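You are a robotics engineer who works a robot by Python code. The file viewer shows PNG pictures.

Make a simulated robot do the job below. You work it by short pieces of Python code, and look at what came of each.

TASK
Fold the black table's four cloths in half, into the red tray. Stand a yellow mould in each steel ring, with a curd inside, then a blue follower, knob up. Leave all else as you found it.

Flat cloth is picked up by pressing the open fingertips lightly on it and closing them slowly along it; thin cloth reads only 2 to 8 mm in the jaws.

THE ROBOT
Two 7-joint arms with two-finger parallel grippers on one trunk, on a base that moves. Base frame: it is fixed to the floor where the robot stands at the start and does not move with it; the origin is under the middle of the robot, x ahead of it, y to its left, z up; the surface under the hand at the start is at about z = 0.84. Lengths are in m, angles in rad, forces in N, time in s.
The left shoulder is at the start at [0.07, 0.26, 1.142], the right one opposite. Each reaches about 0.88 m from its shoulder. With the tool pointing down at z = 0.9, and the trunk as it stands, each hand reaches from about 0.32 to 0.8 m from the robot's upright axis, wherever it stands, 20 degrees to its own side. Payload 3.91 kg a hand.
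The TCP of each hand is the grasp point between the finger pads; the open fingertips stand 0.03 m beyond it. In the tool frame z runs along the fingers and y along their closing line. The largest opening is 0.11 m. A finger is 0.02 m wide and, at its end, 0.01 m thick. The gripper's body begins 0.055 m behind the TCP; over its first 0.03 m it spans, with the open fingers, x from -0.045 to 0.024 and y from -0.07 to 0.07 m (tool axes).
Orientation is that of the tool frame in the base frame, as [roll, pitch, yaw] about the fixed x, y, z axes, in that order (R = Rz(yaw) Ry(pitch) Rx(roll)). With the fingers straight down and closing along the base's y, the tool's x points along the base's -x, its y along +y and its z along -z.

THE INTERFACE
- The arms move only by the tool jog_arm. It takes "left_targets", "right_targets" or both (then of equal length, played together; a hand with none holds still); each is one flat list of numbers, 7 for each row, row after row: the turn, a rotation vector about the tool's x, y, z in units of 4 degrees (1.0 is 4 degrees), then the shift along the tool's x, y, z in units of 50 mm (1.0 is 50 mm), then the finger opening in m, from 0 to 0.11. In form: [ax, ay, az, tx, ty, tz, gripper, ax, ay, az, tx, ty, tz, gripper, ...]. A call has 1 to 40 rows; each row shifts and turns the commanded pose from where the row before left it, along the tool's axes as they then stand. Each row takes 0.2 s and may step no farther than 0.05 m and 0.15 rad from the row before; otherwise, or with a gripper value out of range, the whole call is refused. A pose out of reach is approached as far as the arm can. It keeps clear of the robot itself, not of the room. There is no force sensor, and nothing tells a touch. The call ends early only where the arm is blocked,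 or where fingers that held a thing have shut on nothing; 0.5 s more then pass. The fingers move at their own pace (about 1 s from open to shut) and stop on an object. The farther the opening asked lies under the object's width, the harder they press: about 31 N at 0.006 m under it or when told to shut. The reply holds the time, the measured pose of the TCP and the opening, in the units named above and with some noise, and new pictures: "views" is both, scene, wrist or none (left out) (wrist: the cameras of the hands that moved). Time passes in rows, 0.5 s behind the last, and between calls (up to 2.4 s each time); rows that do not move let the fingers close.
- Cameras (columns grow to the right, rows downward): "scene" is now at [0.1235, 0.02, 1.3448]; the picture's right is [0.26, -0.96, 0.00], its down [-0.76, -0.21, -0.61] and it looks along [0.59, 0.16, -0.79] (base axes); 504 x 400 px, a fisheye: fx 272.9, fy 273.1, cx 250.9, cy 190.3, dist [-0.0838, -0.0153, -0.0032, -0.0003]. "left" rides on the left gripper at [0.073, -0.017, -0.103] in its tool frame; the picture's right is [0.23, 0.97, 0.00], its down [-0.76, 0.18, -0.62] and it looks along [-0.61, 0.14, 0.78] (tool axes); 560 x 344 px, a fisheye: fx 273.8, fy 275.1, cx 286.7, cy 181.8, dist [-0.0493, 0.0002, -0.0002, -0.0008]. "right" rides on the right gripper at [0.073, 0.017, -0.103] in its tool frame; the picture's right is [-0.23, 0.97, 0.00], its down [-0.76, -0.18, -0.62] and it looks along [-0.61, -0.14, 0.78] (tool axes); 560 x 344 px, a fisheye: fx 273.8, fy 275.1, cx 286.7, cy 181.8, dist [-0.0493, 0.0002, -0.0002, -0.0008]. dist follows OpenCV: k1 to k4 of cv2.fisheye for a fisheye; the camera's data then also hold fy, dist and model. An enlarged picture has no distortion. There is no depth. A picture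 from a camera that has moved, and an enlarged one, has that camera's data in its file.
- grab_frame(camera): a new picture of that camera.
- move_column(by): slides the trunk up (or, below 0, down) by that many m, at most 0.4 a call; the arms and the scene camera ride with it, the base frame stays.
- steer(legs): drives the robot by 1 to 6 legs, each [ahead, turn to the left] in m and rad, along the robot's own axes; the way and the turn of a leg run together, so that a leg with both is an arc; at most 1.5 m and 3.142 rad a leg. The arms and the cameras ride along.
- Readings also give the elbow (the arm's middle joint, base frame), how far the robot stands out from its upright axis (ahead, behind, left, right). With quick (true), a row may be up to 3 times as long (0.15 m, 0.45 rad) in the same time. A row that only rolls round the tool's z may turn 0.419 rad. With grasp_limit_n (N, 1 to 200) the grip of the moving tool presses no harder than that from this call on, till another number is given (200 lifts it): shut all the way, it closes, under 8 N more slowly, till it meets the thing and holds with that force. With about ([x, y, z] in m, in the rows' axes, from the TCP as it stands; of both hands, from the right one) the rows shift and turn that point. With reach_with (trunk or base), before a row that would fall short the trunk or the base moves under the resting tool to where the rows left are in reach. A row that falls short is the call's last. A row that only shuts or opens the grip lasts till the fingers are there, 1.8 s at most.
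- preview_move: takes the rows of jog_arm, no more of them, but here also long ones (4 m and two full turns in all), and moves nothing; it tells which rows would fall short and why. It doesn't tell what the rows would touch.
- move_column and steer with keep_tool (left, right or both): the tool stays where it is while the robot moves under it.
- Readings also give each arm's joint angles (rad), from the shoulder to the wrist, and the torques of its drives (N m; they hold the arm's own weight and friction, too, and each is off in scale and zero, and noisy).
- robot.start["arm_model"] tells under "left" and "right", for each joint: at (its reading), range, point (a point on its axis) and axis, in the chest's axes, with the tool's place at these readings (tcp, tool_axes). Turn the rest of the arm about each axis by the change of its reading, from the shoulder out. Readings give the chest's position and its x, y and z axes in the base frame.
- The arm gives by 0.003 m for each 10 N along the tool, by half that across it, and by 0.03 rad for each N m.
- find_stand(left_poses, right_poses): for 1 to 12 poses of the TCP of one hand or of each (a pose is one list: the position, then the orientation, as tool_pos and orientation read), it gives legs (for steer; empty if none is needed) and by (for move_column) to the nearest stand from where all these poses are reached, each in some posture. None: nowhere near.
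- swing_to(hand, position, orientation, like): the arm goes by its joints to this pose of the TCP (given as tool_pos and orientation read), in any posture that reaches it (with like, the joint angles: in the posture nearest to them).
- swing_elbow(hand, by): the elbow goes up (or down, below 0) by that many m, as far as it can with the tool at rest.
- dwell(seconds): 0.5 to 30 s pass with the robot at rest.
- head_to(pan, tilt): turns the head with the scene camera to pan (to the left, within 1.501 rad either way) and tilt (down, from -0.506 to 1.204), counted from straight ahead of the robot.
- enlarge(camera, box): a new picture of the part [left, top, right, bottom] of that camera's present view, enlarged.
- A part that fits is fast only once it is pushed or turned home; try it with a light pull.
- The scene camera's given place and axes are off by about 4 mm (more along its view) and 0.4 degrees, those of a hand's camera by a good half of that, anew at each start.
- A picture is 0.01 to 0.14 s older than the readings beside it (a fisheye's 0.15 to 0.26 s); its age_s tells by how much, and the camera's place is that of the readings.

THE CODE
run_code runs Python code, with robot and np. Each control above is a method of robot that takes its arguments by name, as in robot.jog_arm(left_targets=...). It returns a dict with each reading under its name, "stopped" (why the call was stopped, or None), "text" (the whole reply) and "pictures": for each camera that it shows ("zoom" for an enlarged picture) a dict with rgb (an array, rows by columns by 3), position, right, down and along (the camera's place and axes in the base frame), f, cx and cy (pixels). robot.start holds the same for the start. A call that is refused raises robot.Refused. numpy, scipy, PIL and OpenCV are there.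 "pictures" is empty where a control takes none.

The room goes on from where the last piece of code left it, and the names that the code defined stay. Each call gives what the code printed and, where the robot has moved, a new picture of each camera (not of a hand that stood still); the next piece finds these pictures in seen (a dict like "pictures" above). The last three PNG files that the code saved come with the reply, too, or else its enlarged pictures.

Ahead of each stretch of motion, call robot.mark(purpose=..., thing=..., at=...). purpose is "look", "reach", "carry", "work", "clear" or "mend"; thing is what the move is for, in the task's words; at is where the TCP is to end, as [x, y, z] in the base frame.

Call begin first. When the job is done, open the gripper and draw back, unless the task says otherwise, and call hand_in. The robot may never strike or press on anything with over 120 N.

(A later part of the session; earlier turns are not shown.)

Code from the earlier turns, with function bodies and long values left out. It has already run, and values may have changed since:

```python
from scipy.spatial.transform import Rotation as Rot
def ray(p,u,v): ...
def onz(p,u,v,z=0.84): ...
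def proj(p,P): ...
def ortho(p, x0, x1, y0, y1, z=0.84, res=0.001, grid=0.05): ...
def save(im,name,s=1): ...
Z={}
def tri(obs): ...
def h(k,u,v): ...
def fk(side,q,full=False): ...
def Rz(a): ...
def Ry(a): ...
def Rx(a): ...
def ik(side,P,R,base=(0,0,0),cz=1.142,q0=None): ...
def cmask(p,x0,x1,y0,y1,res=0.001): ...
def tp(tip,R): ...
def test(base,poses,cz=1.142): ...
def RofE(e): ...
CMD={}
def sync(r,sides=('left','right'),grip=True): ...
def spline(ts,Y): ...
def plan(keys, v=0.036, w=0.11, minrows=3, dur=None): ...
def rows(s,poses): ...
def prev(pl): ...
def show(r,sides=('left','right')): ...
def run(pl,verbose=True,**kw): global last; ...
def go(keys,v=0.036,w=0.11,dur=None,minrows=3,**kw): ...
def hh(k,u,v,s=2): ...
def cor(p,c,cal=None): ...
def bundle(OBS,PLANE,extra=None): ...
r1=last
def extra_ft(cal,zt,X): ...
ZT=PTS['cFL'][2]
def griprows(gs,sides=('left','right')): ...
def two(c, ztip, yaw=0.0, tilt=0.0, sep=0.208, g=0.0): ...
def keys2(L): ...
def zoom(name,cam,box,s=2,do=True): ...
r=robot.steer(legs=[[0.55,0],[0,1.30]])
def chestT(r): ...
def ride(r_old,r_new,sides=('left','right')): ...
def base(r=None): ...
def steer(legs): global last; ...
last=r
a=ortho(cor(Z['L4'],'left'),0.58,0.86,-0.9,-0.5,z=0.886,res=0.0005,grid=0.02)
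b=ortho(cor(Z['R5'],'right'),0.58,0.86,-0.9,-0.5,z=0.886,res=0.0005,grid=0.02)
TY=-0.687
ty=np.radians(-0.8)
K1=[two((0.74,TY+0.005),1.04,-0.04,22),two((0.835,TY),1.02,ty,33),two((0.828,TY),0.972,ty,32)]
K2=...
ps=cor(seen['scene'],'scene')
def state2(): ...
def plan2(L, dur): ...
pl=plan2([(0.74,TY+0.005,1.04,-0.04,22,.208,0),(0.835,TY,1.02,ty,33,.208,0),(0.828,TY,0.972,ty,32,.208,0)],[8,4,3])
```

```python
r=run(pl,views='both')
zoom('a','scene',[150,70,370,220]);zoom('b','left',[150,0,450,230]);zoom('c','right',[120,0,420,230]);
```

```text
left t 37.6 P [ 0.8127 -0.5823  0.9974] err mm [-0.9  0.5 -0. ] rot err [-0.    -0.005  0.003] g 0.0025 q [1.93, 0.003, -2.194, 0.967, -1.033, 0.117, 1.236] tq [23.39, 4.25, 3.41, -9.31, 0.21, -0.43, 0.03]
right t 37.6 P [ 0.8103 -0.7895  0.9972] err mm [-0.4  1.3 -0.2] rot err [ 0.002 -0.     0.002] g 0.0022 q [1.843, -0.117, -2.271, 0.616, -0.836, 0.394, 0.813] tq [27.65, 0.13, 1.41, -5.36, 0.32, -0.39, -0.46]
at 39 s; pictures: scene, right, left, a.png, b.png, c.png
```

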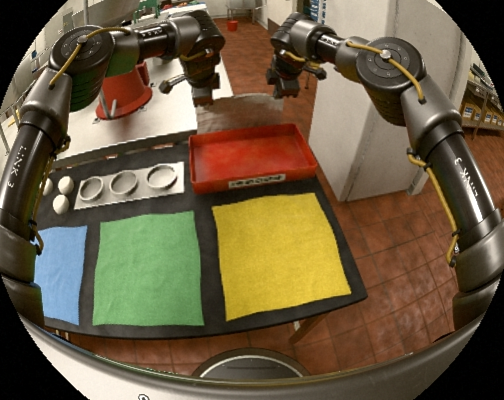

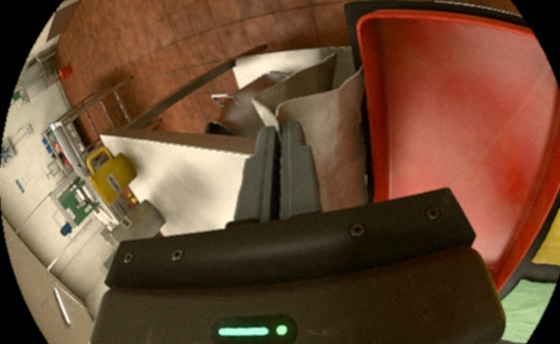

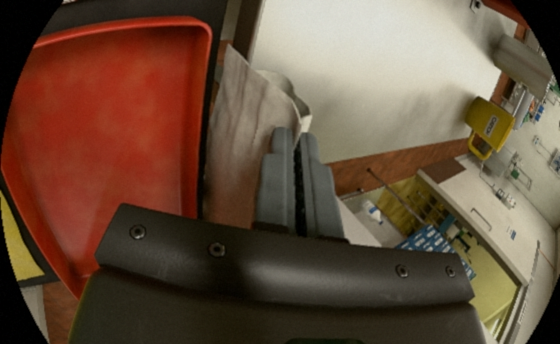

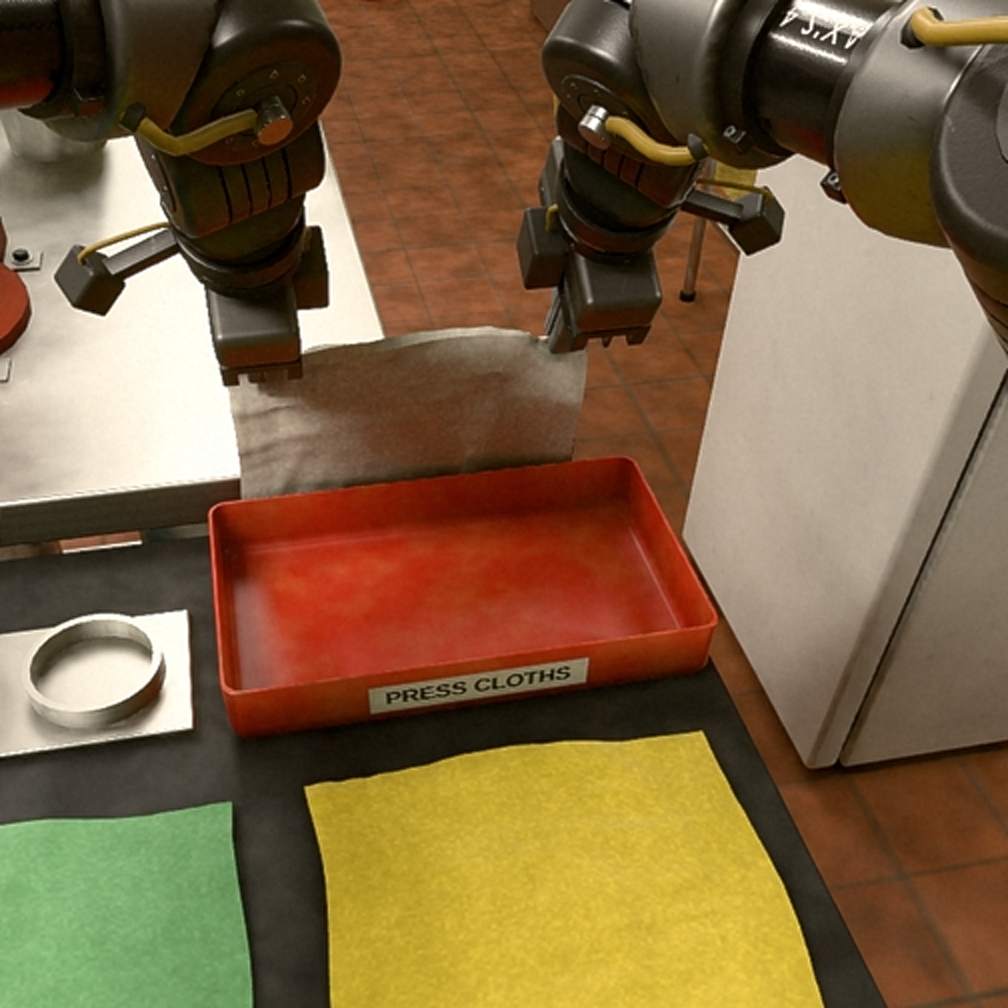

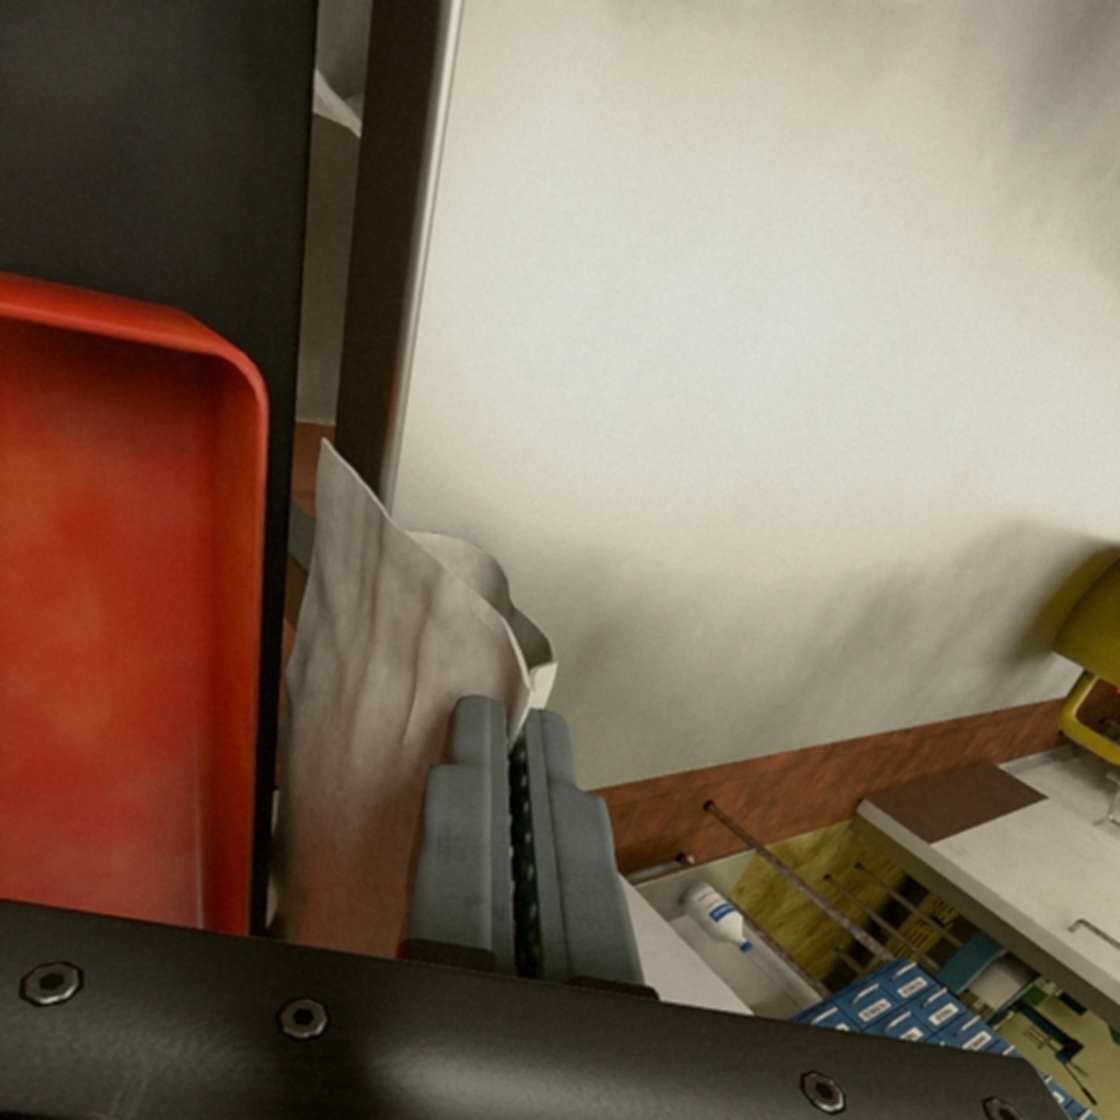

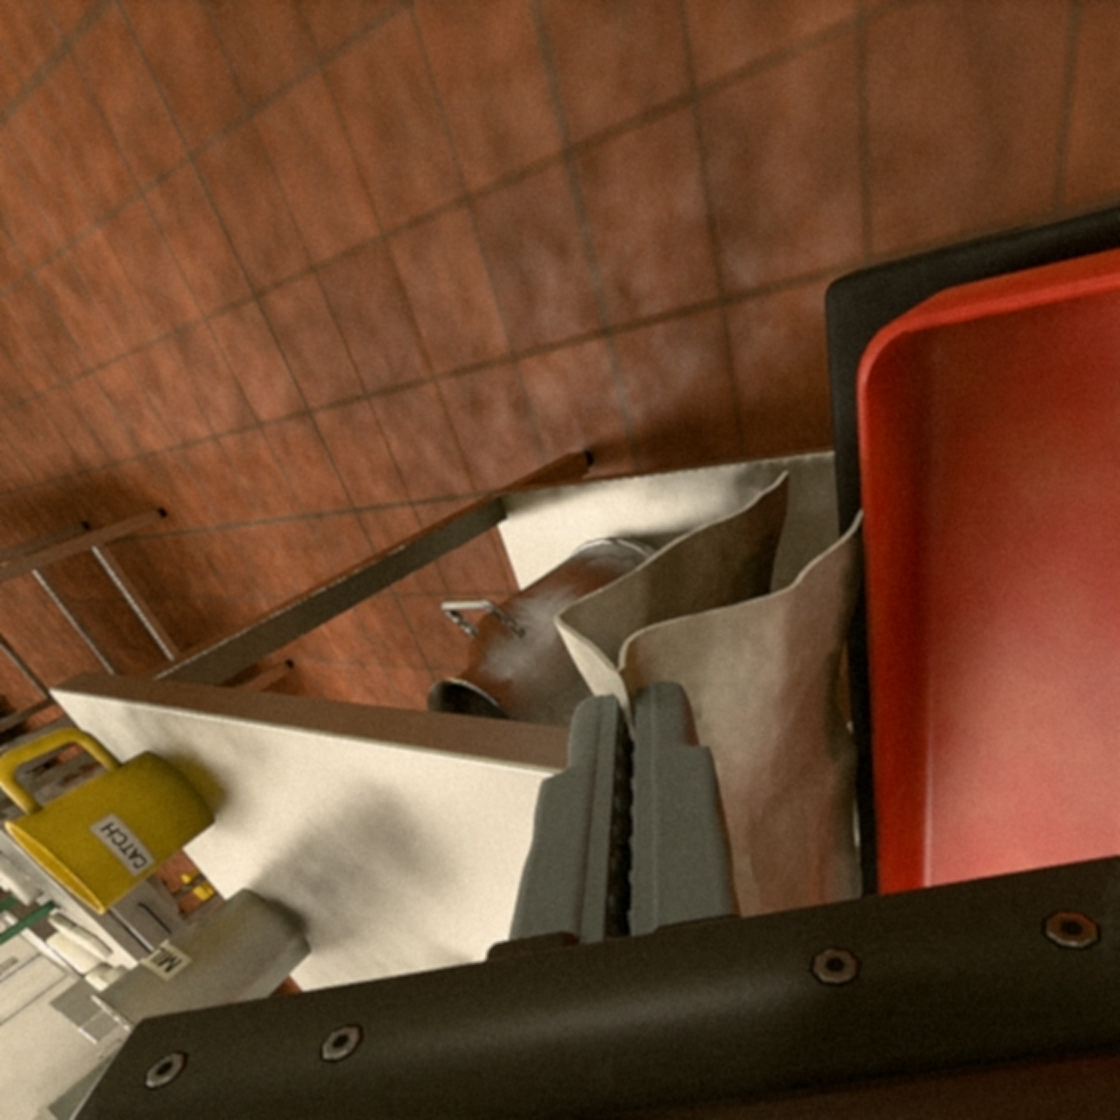

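```python
robot.mark(purpose='work',thing='cream cloth',at=[0.654,TY,0.883])
def LAY(dz=0,xe=0.662): return [(0.775,TY,0.94,ty,28,.208,0),(0.73,TY,0.925,ty,24,.208,0),(0.695,TY,0.905,ty,20,.208,0),(xe+0.01,TY,0.872+dz,ty,16,.208,0),(xe,TY,0.854+dz,ty,15,.208,0)]
pl=plan2(LAY(),[4,2.5,2.5,2.5,2.5])
r=run(pl,views='both')
zoom('a','scene',[170,100,340,220]);zoom('b','left',[150,0,480,230]);zoom('c','right',[90,0,420,230]);
```

```text
left t 42.1 P [ 0.6558 -0.5833  0.8829] err mm [ 0.1 -0.4 -0.1] rot err [-0.002 -0.004 -0.002] g 0.0022 q [1.829, 0.119, -2.053, 1.499, -1.138, 0.023, 1.574] tq [21.45, 3.52, 5.32, -6.39, -0.03, -0.06, 0.02]
right t 42.1 P [ 0.6521 -0.7902  0.8832] err mm [-0.7  0.7  0.2] rot err [ 0.     0.005 -0.001] g 0.0022 q [1.805, 0.169, -2.061, 1.36, -1.038, 0.099, 1.033] tq [24.62, -1.22, 5.13, -2.46, -0.21, -0.13, -0.46]
at 42 s; pictures: scene, right, left, a.png, b.png, c.png
```

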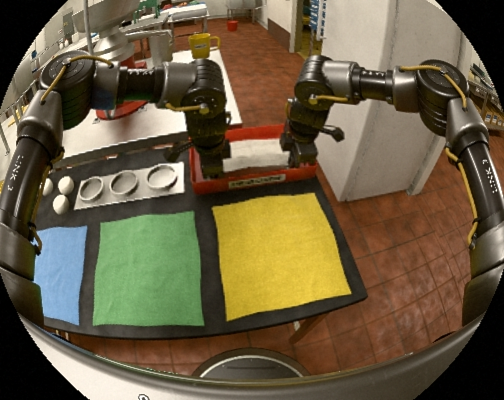

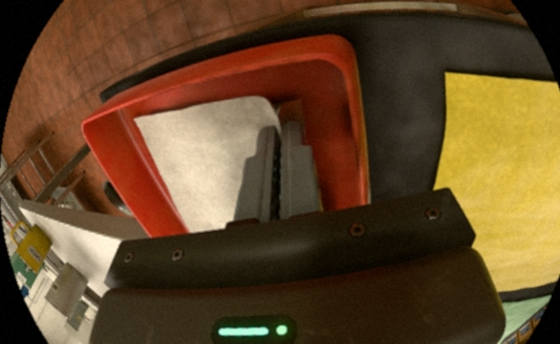

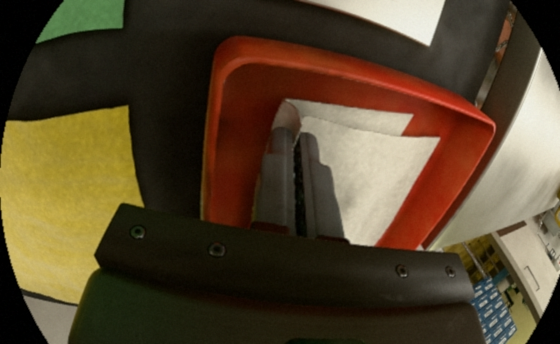

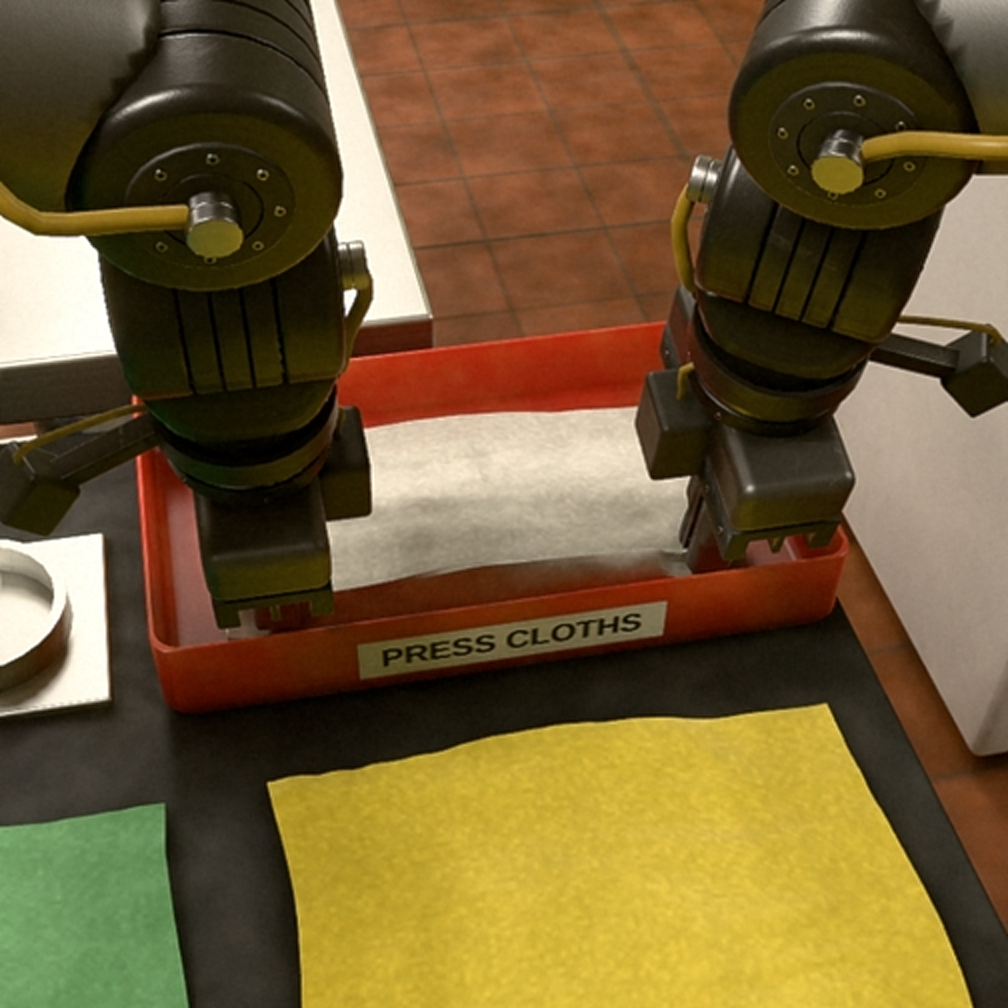

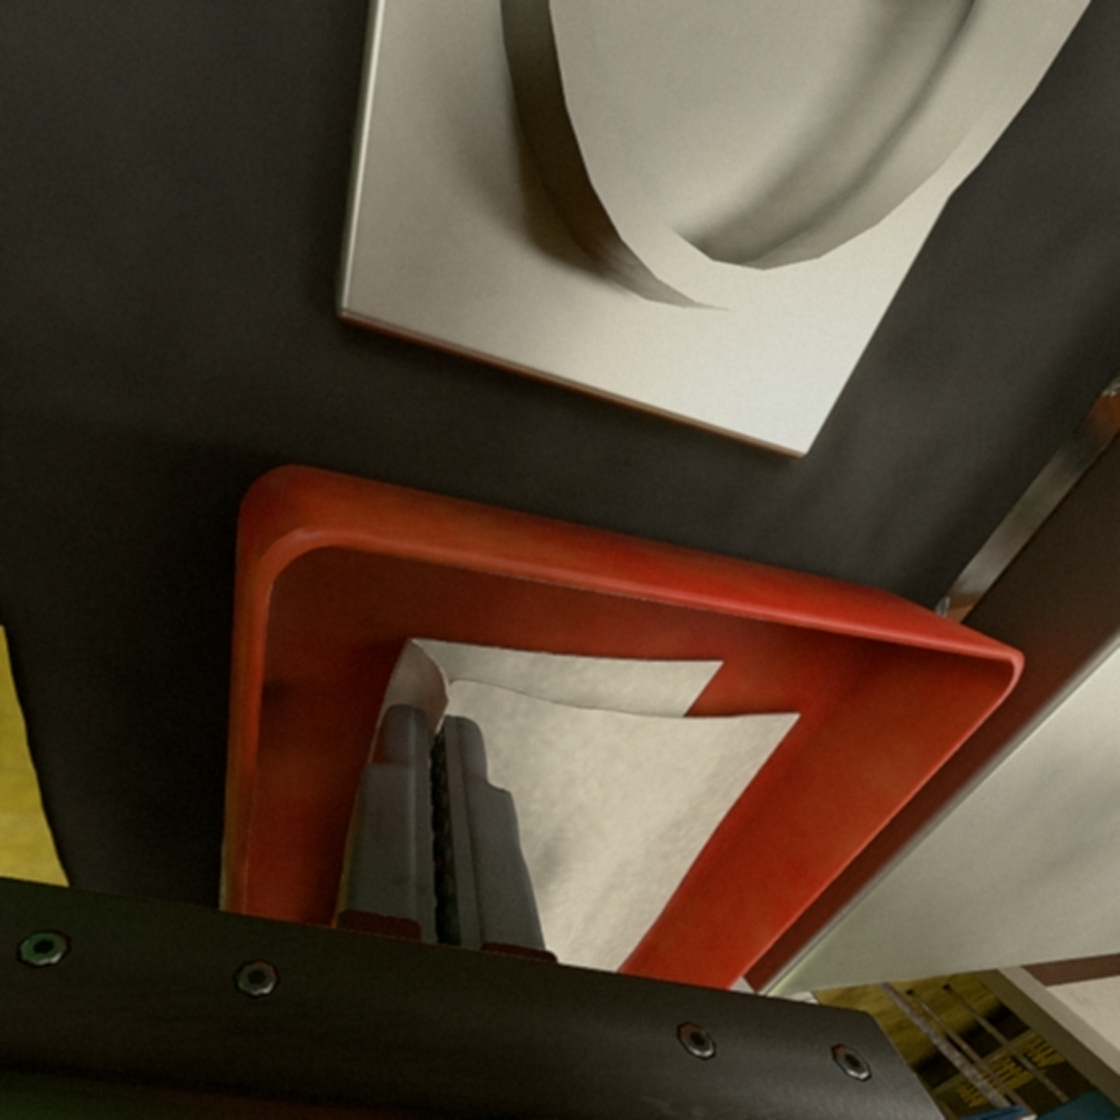

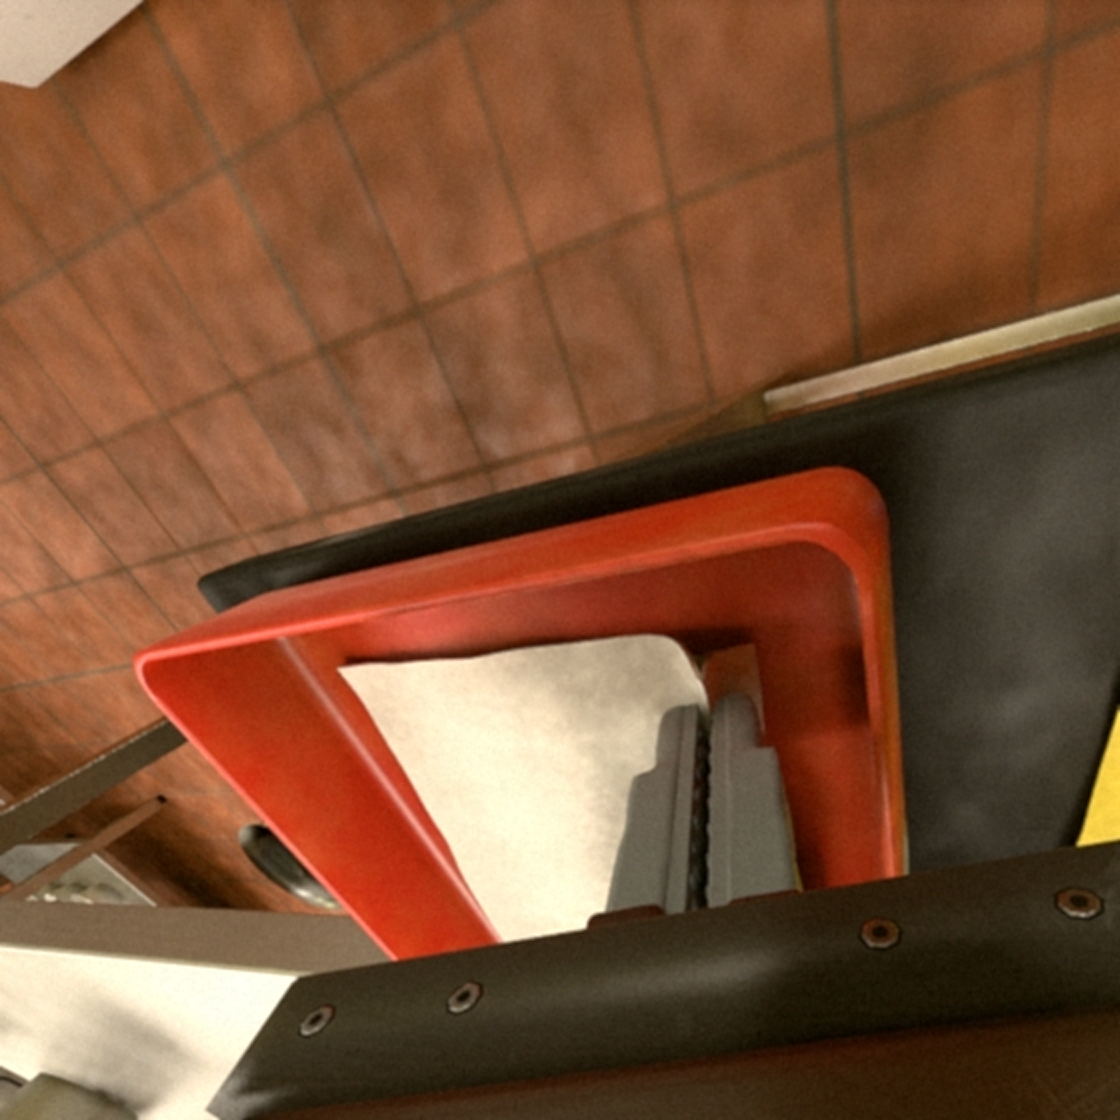

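```python
a=ortho(cor(Z['b'],'left'),0.60,0.82,-0.69,-0.52,z=0.847,res=0.0003,grid=0.02)
b=ortho(cor(Z['c'],'right'),0.60,0.82,-0.86,-0.69,z=0.847,res=0.0003,grid=0.02)
save(np.hstack([a,b]),'o.png')
```

```text
at 42 s; pictures: o.png
```

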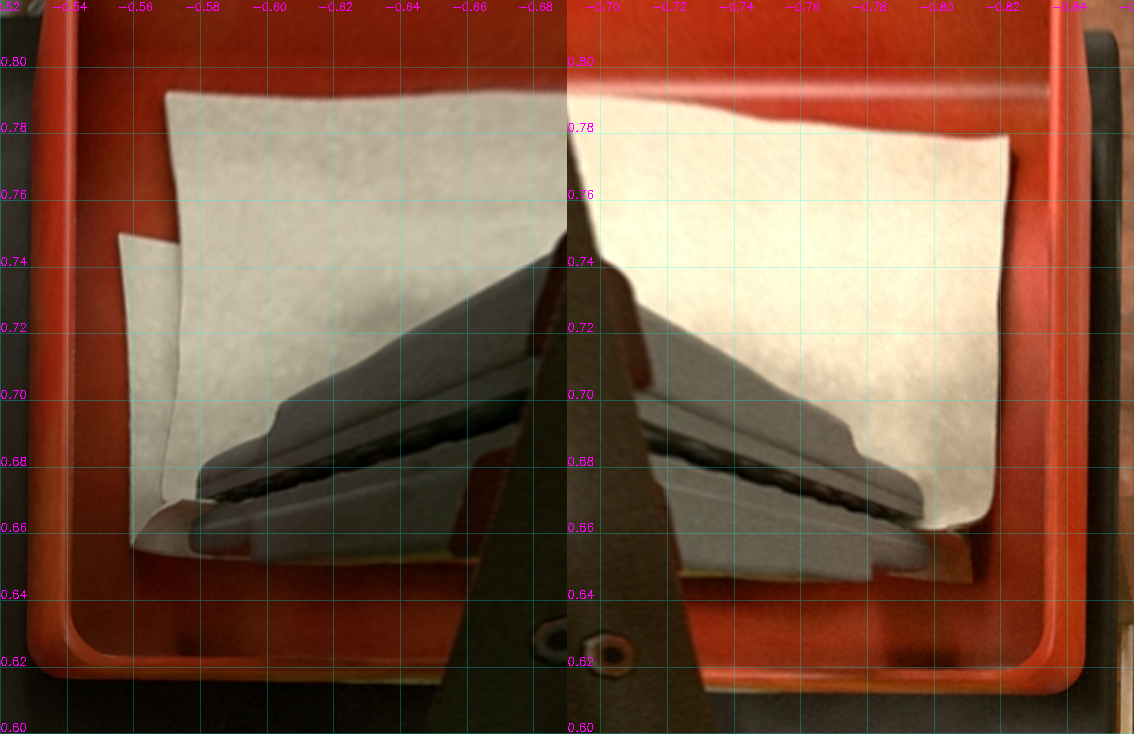

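```python
q=cor(Z['Lf'],'left'); P=np.array(r1['left_tool_pos']);R=RofE(r1['left_orientation'])
o=R.T@(q['position']-P)
for u,v in [(281,404),(205,388),(165,410),(120,538),(57,540),(0,690),(819,521),(880,530),(912,555),(963,697),(1030,730),(1085,860),(1119,930)]:
    d=R.T@ray(q,u/2,v/2); print((u,v),((o+d*(0.01-o[0])/d[0])*1000).round(1))
pl=plan2([(0.652,TY,0.863,ty,7,.208,0),(0.644,TY,0.857,ty,0,.208,0)],[3,3]); print(prev(pl))
```

```text
(281, 404) [ 10.  -25.3  28.2]
(205, 388) [ 10.  -32.2  28.1]
(165, 410) [ 10.  -34.8  22.5]
(120, 538) [ 10.  -34.5   1.1]
(57, 540) [ 10.  -38.8  -0.9]
(0, 690) [ 10.  -38.3 -19.7]
(819, 521) [10. 26. 28.]
(880, 530) [10.  32.3 28.9]
(912, 555) [10.  34.8 25.2]
(963, 697) [10.  34.4  2.6]
(1030, 730) [10.  39.6 -0.3]
(1085, 860) [ 10.   39.6 -16.1]
(1119, 930) [ 10.   39.9 -23.4]
every row is in reach
at 42 s; pictures: scene
```

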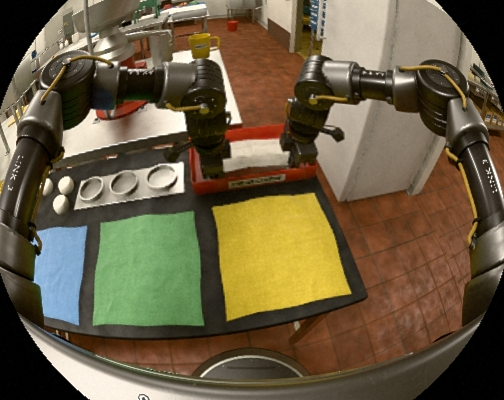

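```python
robot.mark(purpose='work',thing='cream cloth',at=[0.641,TY,0.888])
pl=plan2([(0.652,TY,0.864,ty,7,.208,0),(0.641,TY,0.858,ty,0,.208,0)],[3,3])
r=run(pl,views='wrist')
def trayview(zf=0.847):
    zoom('b','left',[150,0,500,230],do=False);zoom('c','right',[70,0,420,230],do=False);
    a=ortho(cor(Z['b'],'left'),0.60,0.82,-0.69,-0.52,z=zf,res=0.0003,grid=0.02)
    b=ortho(cor(Z['c'],'right'),0.60,0.82,-0.86,-0.69,z=zf,res=0.0003,grid=0.02)
    save(np.hstack([a,b]),'o.png')
trayview()
zoom('b2','left',[230,60,370,180]);zoom('c2','right',[200,60,340,180]);
```

```text
left t 43.8 P [ 0.6426 -0.5833  0.8883] err mm [ 0.1 -0.3  0.3] rot err [-0.005 -0.004  0.   ] g 0.0022 q [1.812, 0.096, -2.032, 1.314, -1.201, 0.337, 1.421] tq [21.57, 3.1, 5.58, -6.23, -0.02, 0.02, 0.15]
right t 43.8 P [ 0.6387 -0.7896  0.8889] err mm [-0.8  1.4  0.9] rot err [-0.007  0.     0.002] g 0.0025 q [1.803, 0.045, -2.119, 1.094, -1.194, 0.445, 0.874] tq [25.81, -0.01, 4.24, -2.69, -0.34, -0.01, -0.38]
at 44 s; pictures: scene, right, left, o.png, b2.png, c2.png
```

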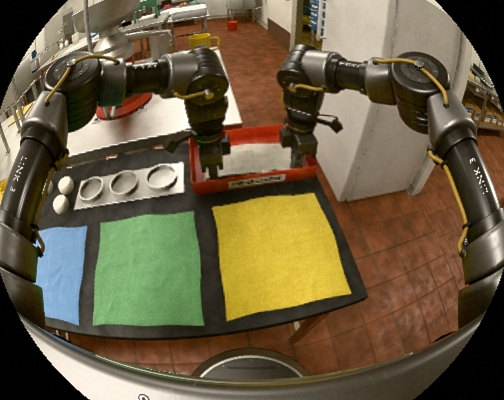

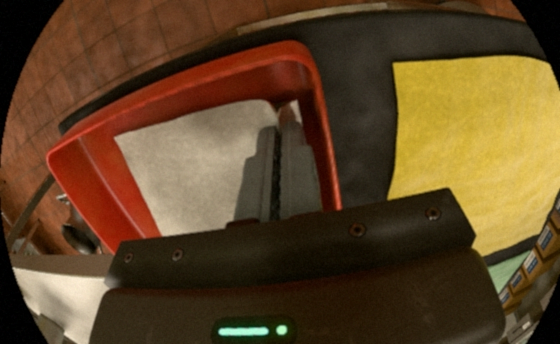

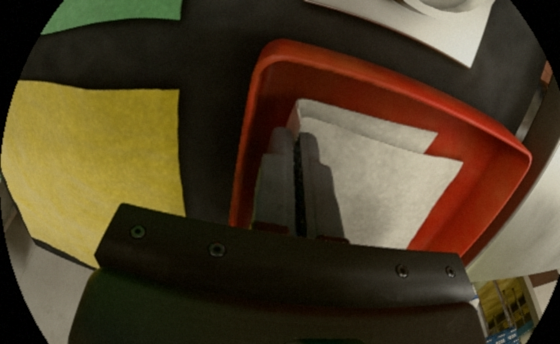

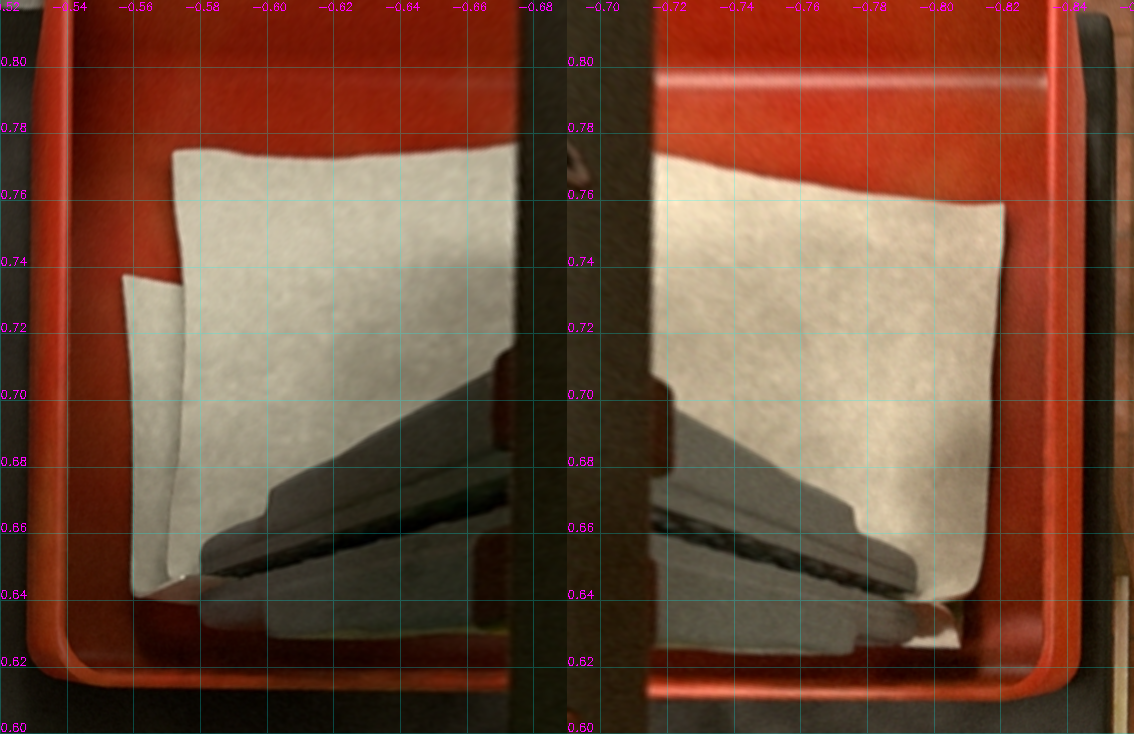

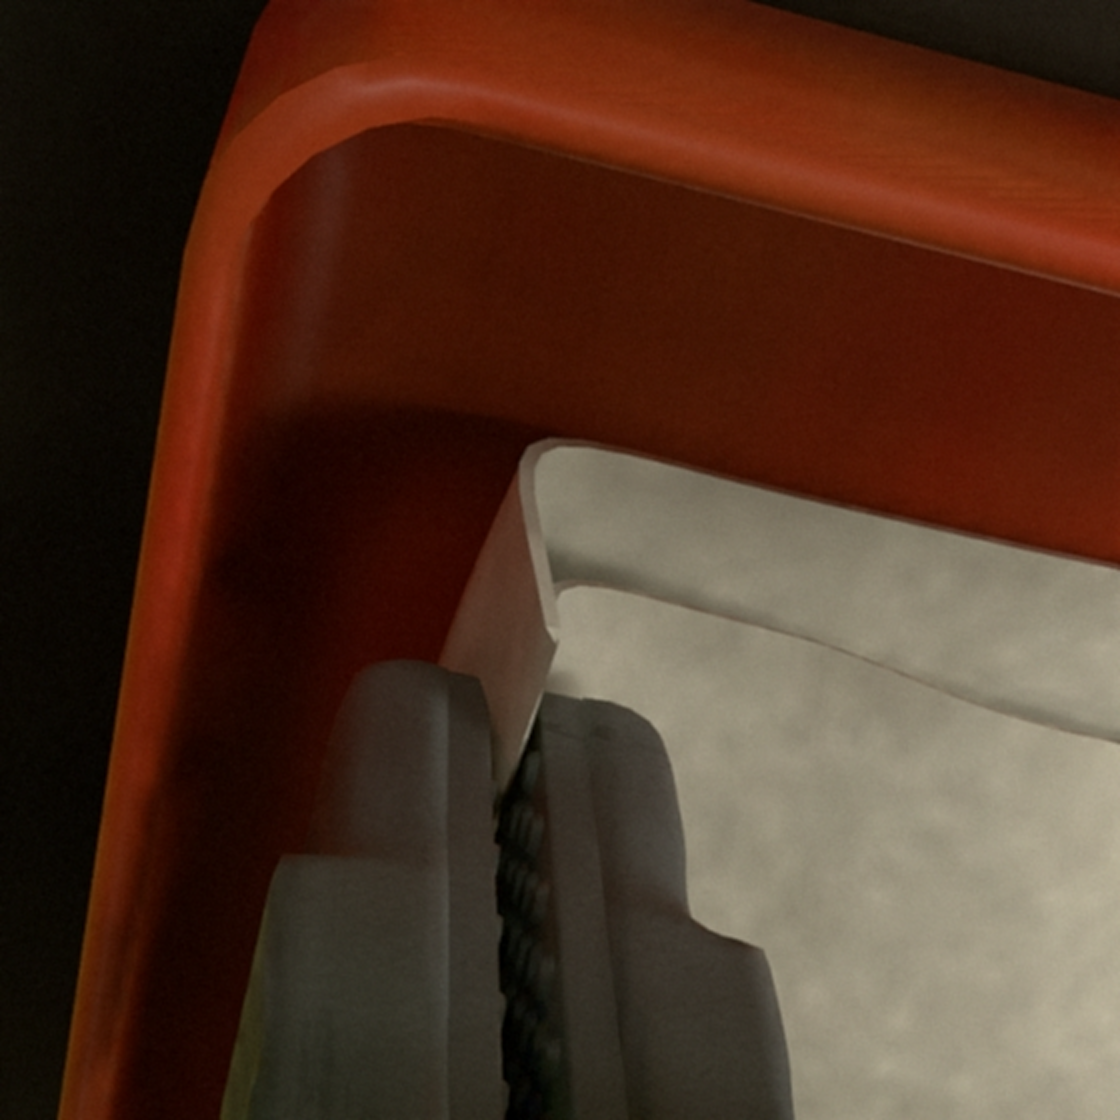

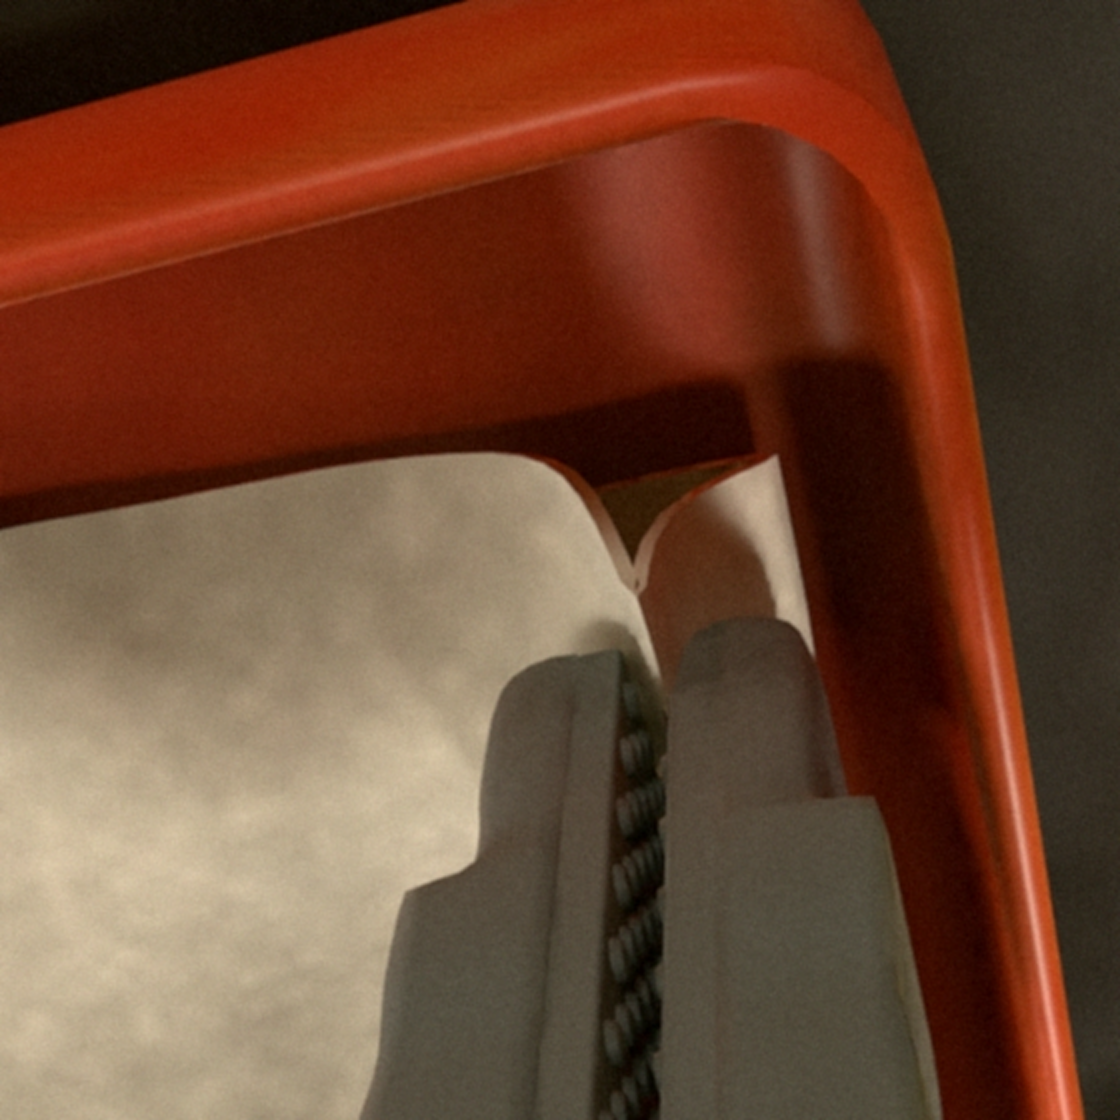

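```python
def LAY2(xe=0.664,ze=0.870,th=45,cy=None):
    cy=TY if cy is None else cy
    return [(0.832,cy,1.015,ty,th-3,.208,0),(0.826,cy,0.972,ty,th,.208,0),(0.778,cy,0.926,ty,th,.208,0),(0.736,cy,0.90,ty,th,.208,0),(0.70,cy,max(0.884,ze+0.008),ty,th,.208,0),(xe,cy,ze,ty,th,.208,0)],[3,3,2.5,2.5,3.5]
L,d=LAY2(cy=TY+0.003)
pl=plan2([(0.675,TY,0.93,ty,10,.208,0),(0.75,TY,1.015,ty,27,.208,0)]+L,[3.5,3.5,3.5]+d)
print(len(pl['left']),prev(pl))
```

```text
25 every row is in reach
at 44 s; pictures: scene
```

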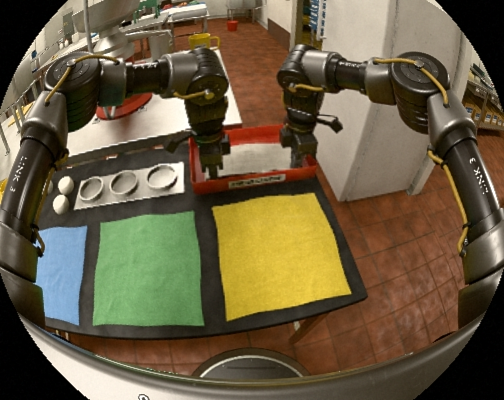

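```python
robot.mark(purpose='mend',thing='cream cloth',at=[0.643,TY,0.891])
pl=plan2([(0.668,TY,0.935,ty,10,.208,0),(0.74,TY,1.02,ty,27,.208,0)]+L,[3.5,3.5,4.5]+d)
r=run(pl,views='wrist')
def trayview(zf=0.848):
    zoom('b','left',[130,0,450,230],do=False);zoom('c','right',[110,0,430,230],do=False);
    a=ortho(cor(Z['b'],'left'),0.60,0.82,-0.69,-0.52,z=zf,res=0.0003,grid=0.02)
    b=ortho(cor(Z['c'],'right'),0.60,0.82,-0.86,-0.69,z=zf,res=0.0003,grid=0.02)
    save(np.hstack([a,b]),'o.png')
trayview()
save(Z['b']['rgb'],'b.png',2);save(Z['c']['rgb'],'c.png',2)
```

```text
left t 49.4 P [ 0.6444 -0.5805  0.891 ] err mm [ 0.2 -0.8 -0.2] rot err [ 0.002 -0.    -0.002] g 0.0025 q [1.857, 0.012, -2.166, 1.833, -1.269, -0.583, 2.051] tq [18.09, 4.08, 4.97, -5.65, -0.69, -0.62, 0.14]
right t 49.4 P [ 0.6411 -0.7874  0.8909] err mm [-0.2  0.3 -0.3] rot err [-0.002  0.004 -0.001] g 0.0022 q [1.806, 0.305, -2.121, 1.82, -0.81, -0.642, 1.215] tq [22.36, -1.77, 6.12, -1.58, 0.22, -0.56, -0.46]
at 49 s; pictures: scene, right, left, o.png, b.png, c.png
```

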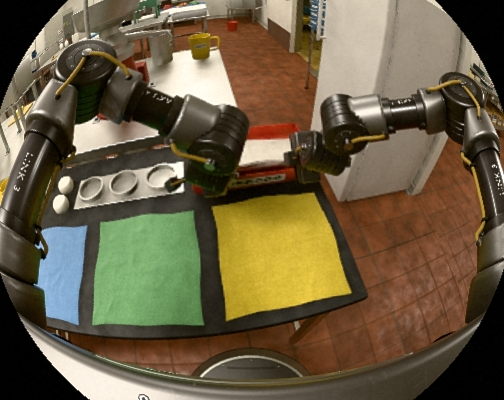

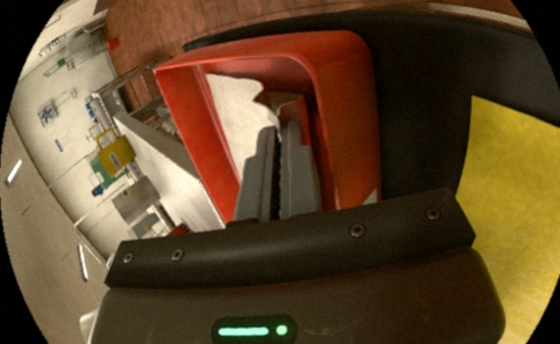

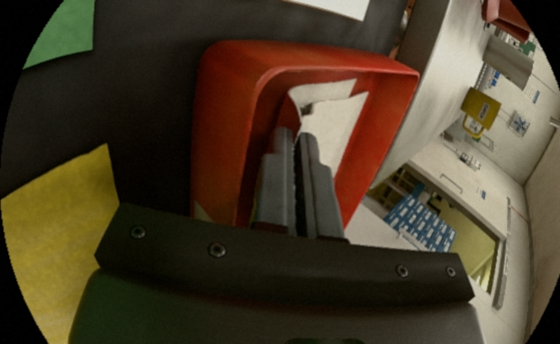

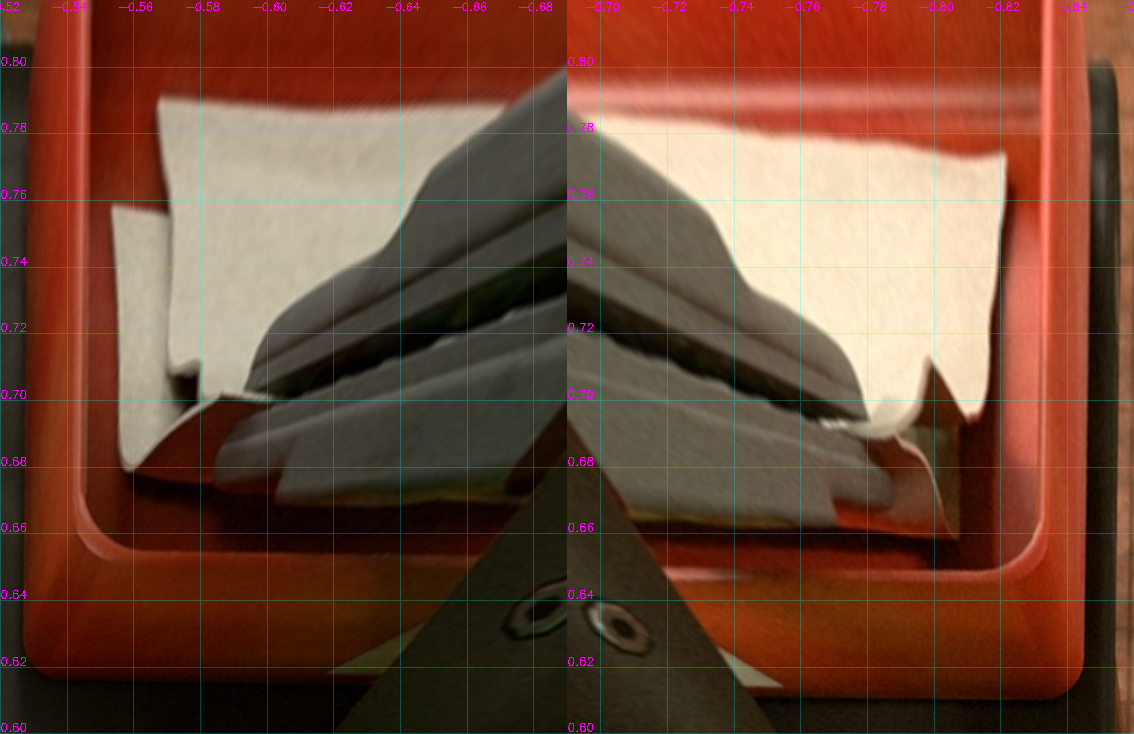

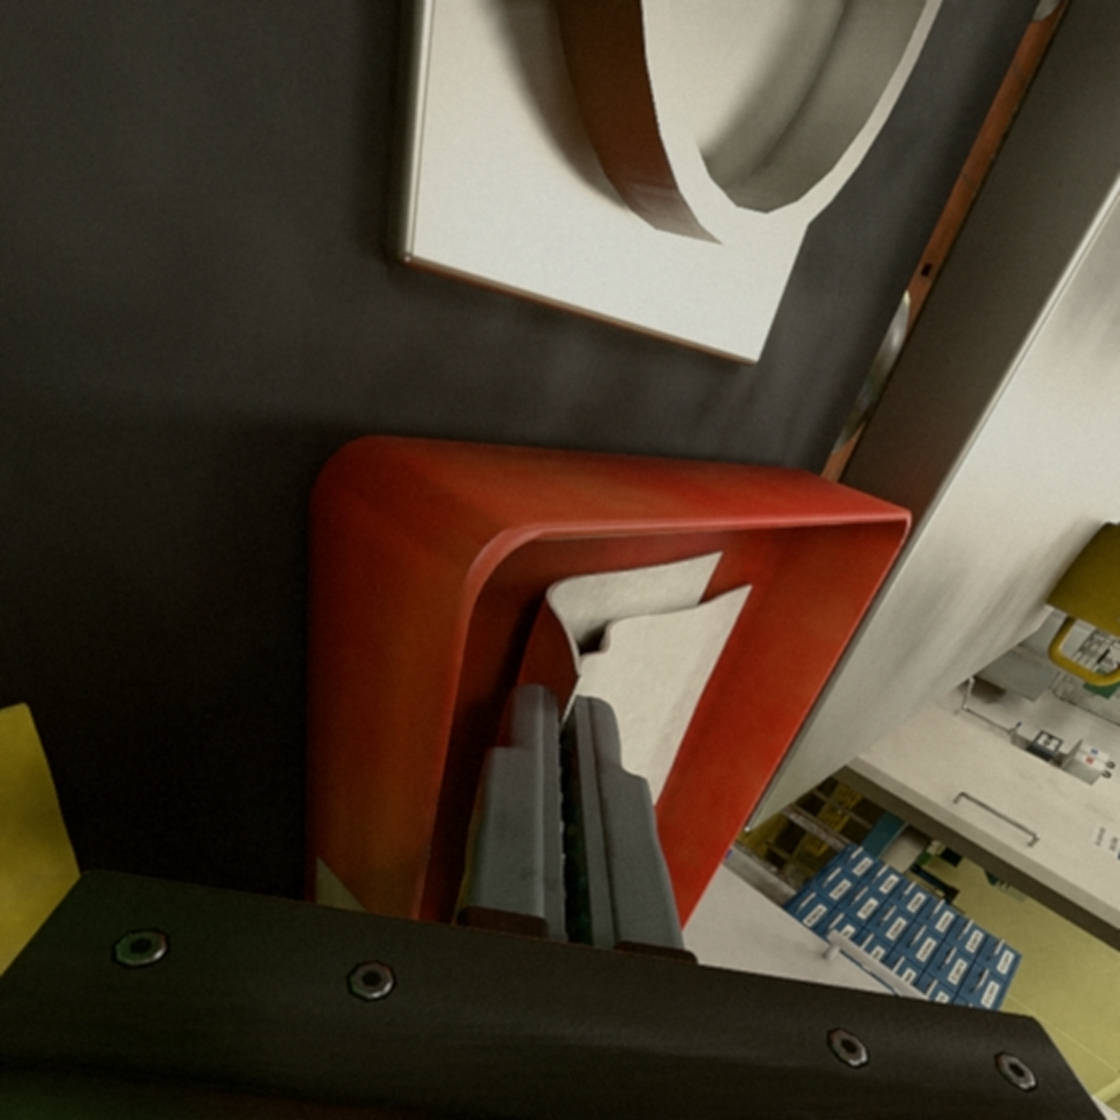

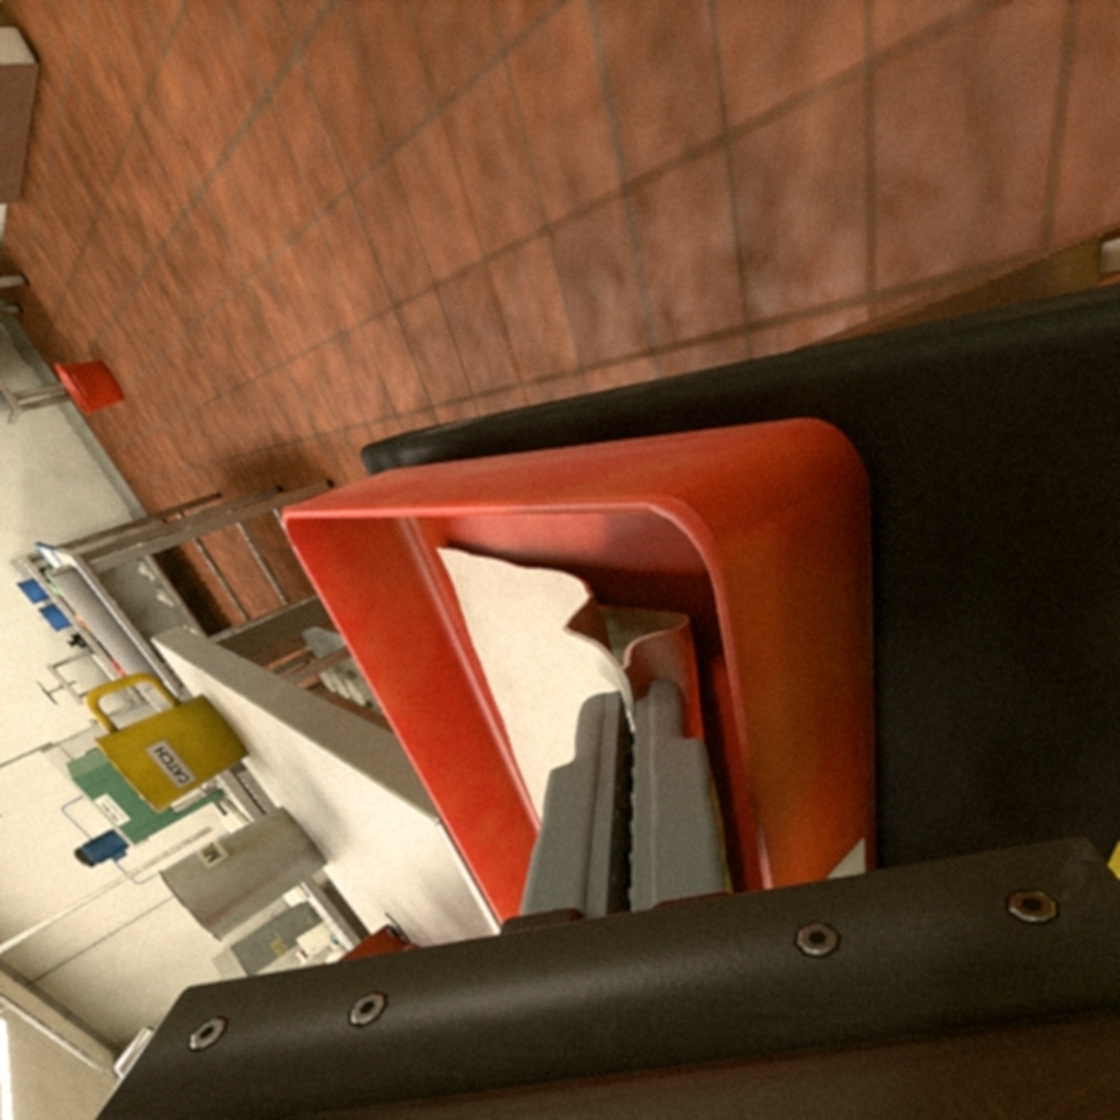

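```python
def release_rows(g=0.015,up=0.002):
    st=state2(); return plan2([(st[0],st[1],st[2]+up,st[3],st[4],st[5],g)],[1])
def cat(a,b): return {s:a[s]+b[s] for s in a}
def release_and(Lnext,dnext):
    st=state2(); keep={s:list(CMD[s]) for s in CMD}
    a=griprows([0.014])
    for s in CMD: CMD[s]=list(a[s][-1])
    b=plan2([(st[0]-0.018,st[1],st[2]+0.026,st[3],st[4]-2,st[5],0.018),(st[0]-0.06,st[1],st[2]+0.065,st[3],st[4]-10,st[5],0.03)]+Lnext,[2.5,2]+dnext)
    for s in CMD: CMD[s]=keep[s]
    return cat(a,b)
pl=release_and([(0.439,-0.692,0.895,np.radians(-1.4),0,.208,0.05)],[7])
print(len(pl['left']),prev(pl))
robot.mark(purpose='clear',thing='cream cloth',at=[0.58,TY,0.96])
def split(pl,n): return {s:p[:n] for s,p in pl.items()},{s:p[n:] for s,p in pl.items()}
```

```text
13 every row is in reach
at 49 s; pictures: scene
```

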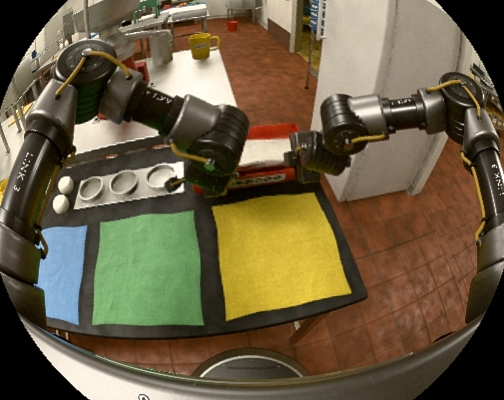

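```python
def chain(*fs):
    keep={s:list(CMD[s]) for s in CMD}; out=None
    for f in fs:
        a=f(); out=a if out is None else cat(out,a)
        for s in a: CMD[s]=list(a[s][-1])
    for s in CMD: CMD[s]=keep[s]
    return out
def rel2(dx,dz,dt,g):
    st=state2(); return (st[0]+dx,st[1],st[2]+dz,st[3],st[4]+dt,st[5],g)
def release_plan(more=[],dmore=[]):
    return chain(lambda:plan2([rel2(0,0.003,0,0)],[1]),lambda:griprows([0.014]),
      lambda:plan2([rel2(-0.018,0.024,-2,0.017),rel2(-0.06,0.065,-12,0.035)]+more,[2.5,2.5]+dmore))
r=run(release_plan(),views='both')
trayview()
save(Z['b']['rgb'],'b.png',2);save(Z['c']['rgb'],'c.png',2)
```

```text
left t 51.5 P [ 0.5893 -0.58    0.9634] err mm [ 0.2 -0.2  0.2] rot err [-0.002 -0.002  0.   ] g 0.0353 q [2.07, 0.058, -2.047, 1.988, -1.253, -0.22, 2.08] tq [16.4, 4.94, 4.74, -6.42, -0.32, -0.29, 0.07]
right t 51.5 P [ 0.5863 -0.7872  0.9632] err mm [0.1 0.6 0. ] rot err [-0.002  0.001  0.004] g 0.0353 q [2.016, 0.332, -2.044, 1.965, -1.021, -0.298, 1.396] tq [21.0, -2.01, 6.25, -1.72, -0.08, -0.34, -0.4]
at 52 s; pictures: scene, right, left, o.png, b.png, c.png
```

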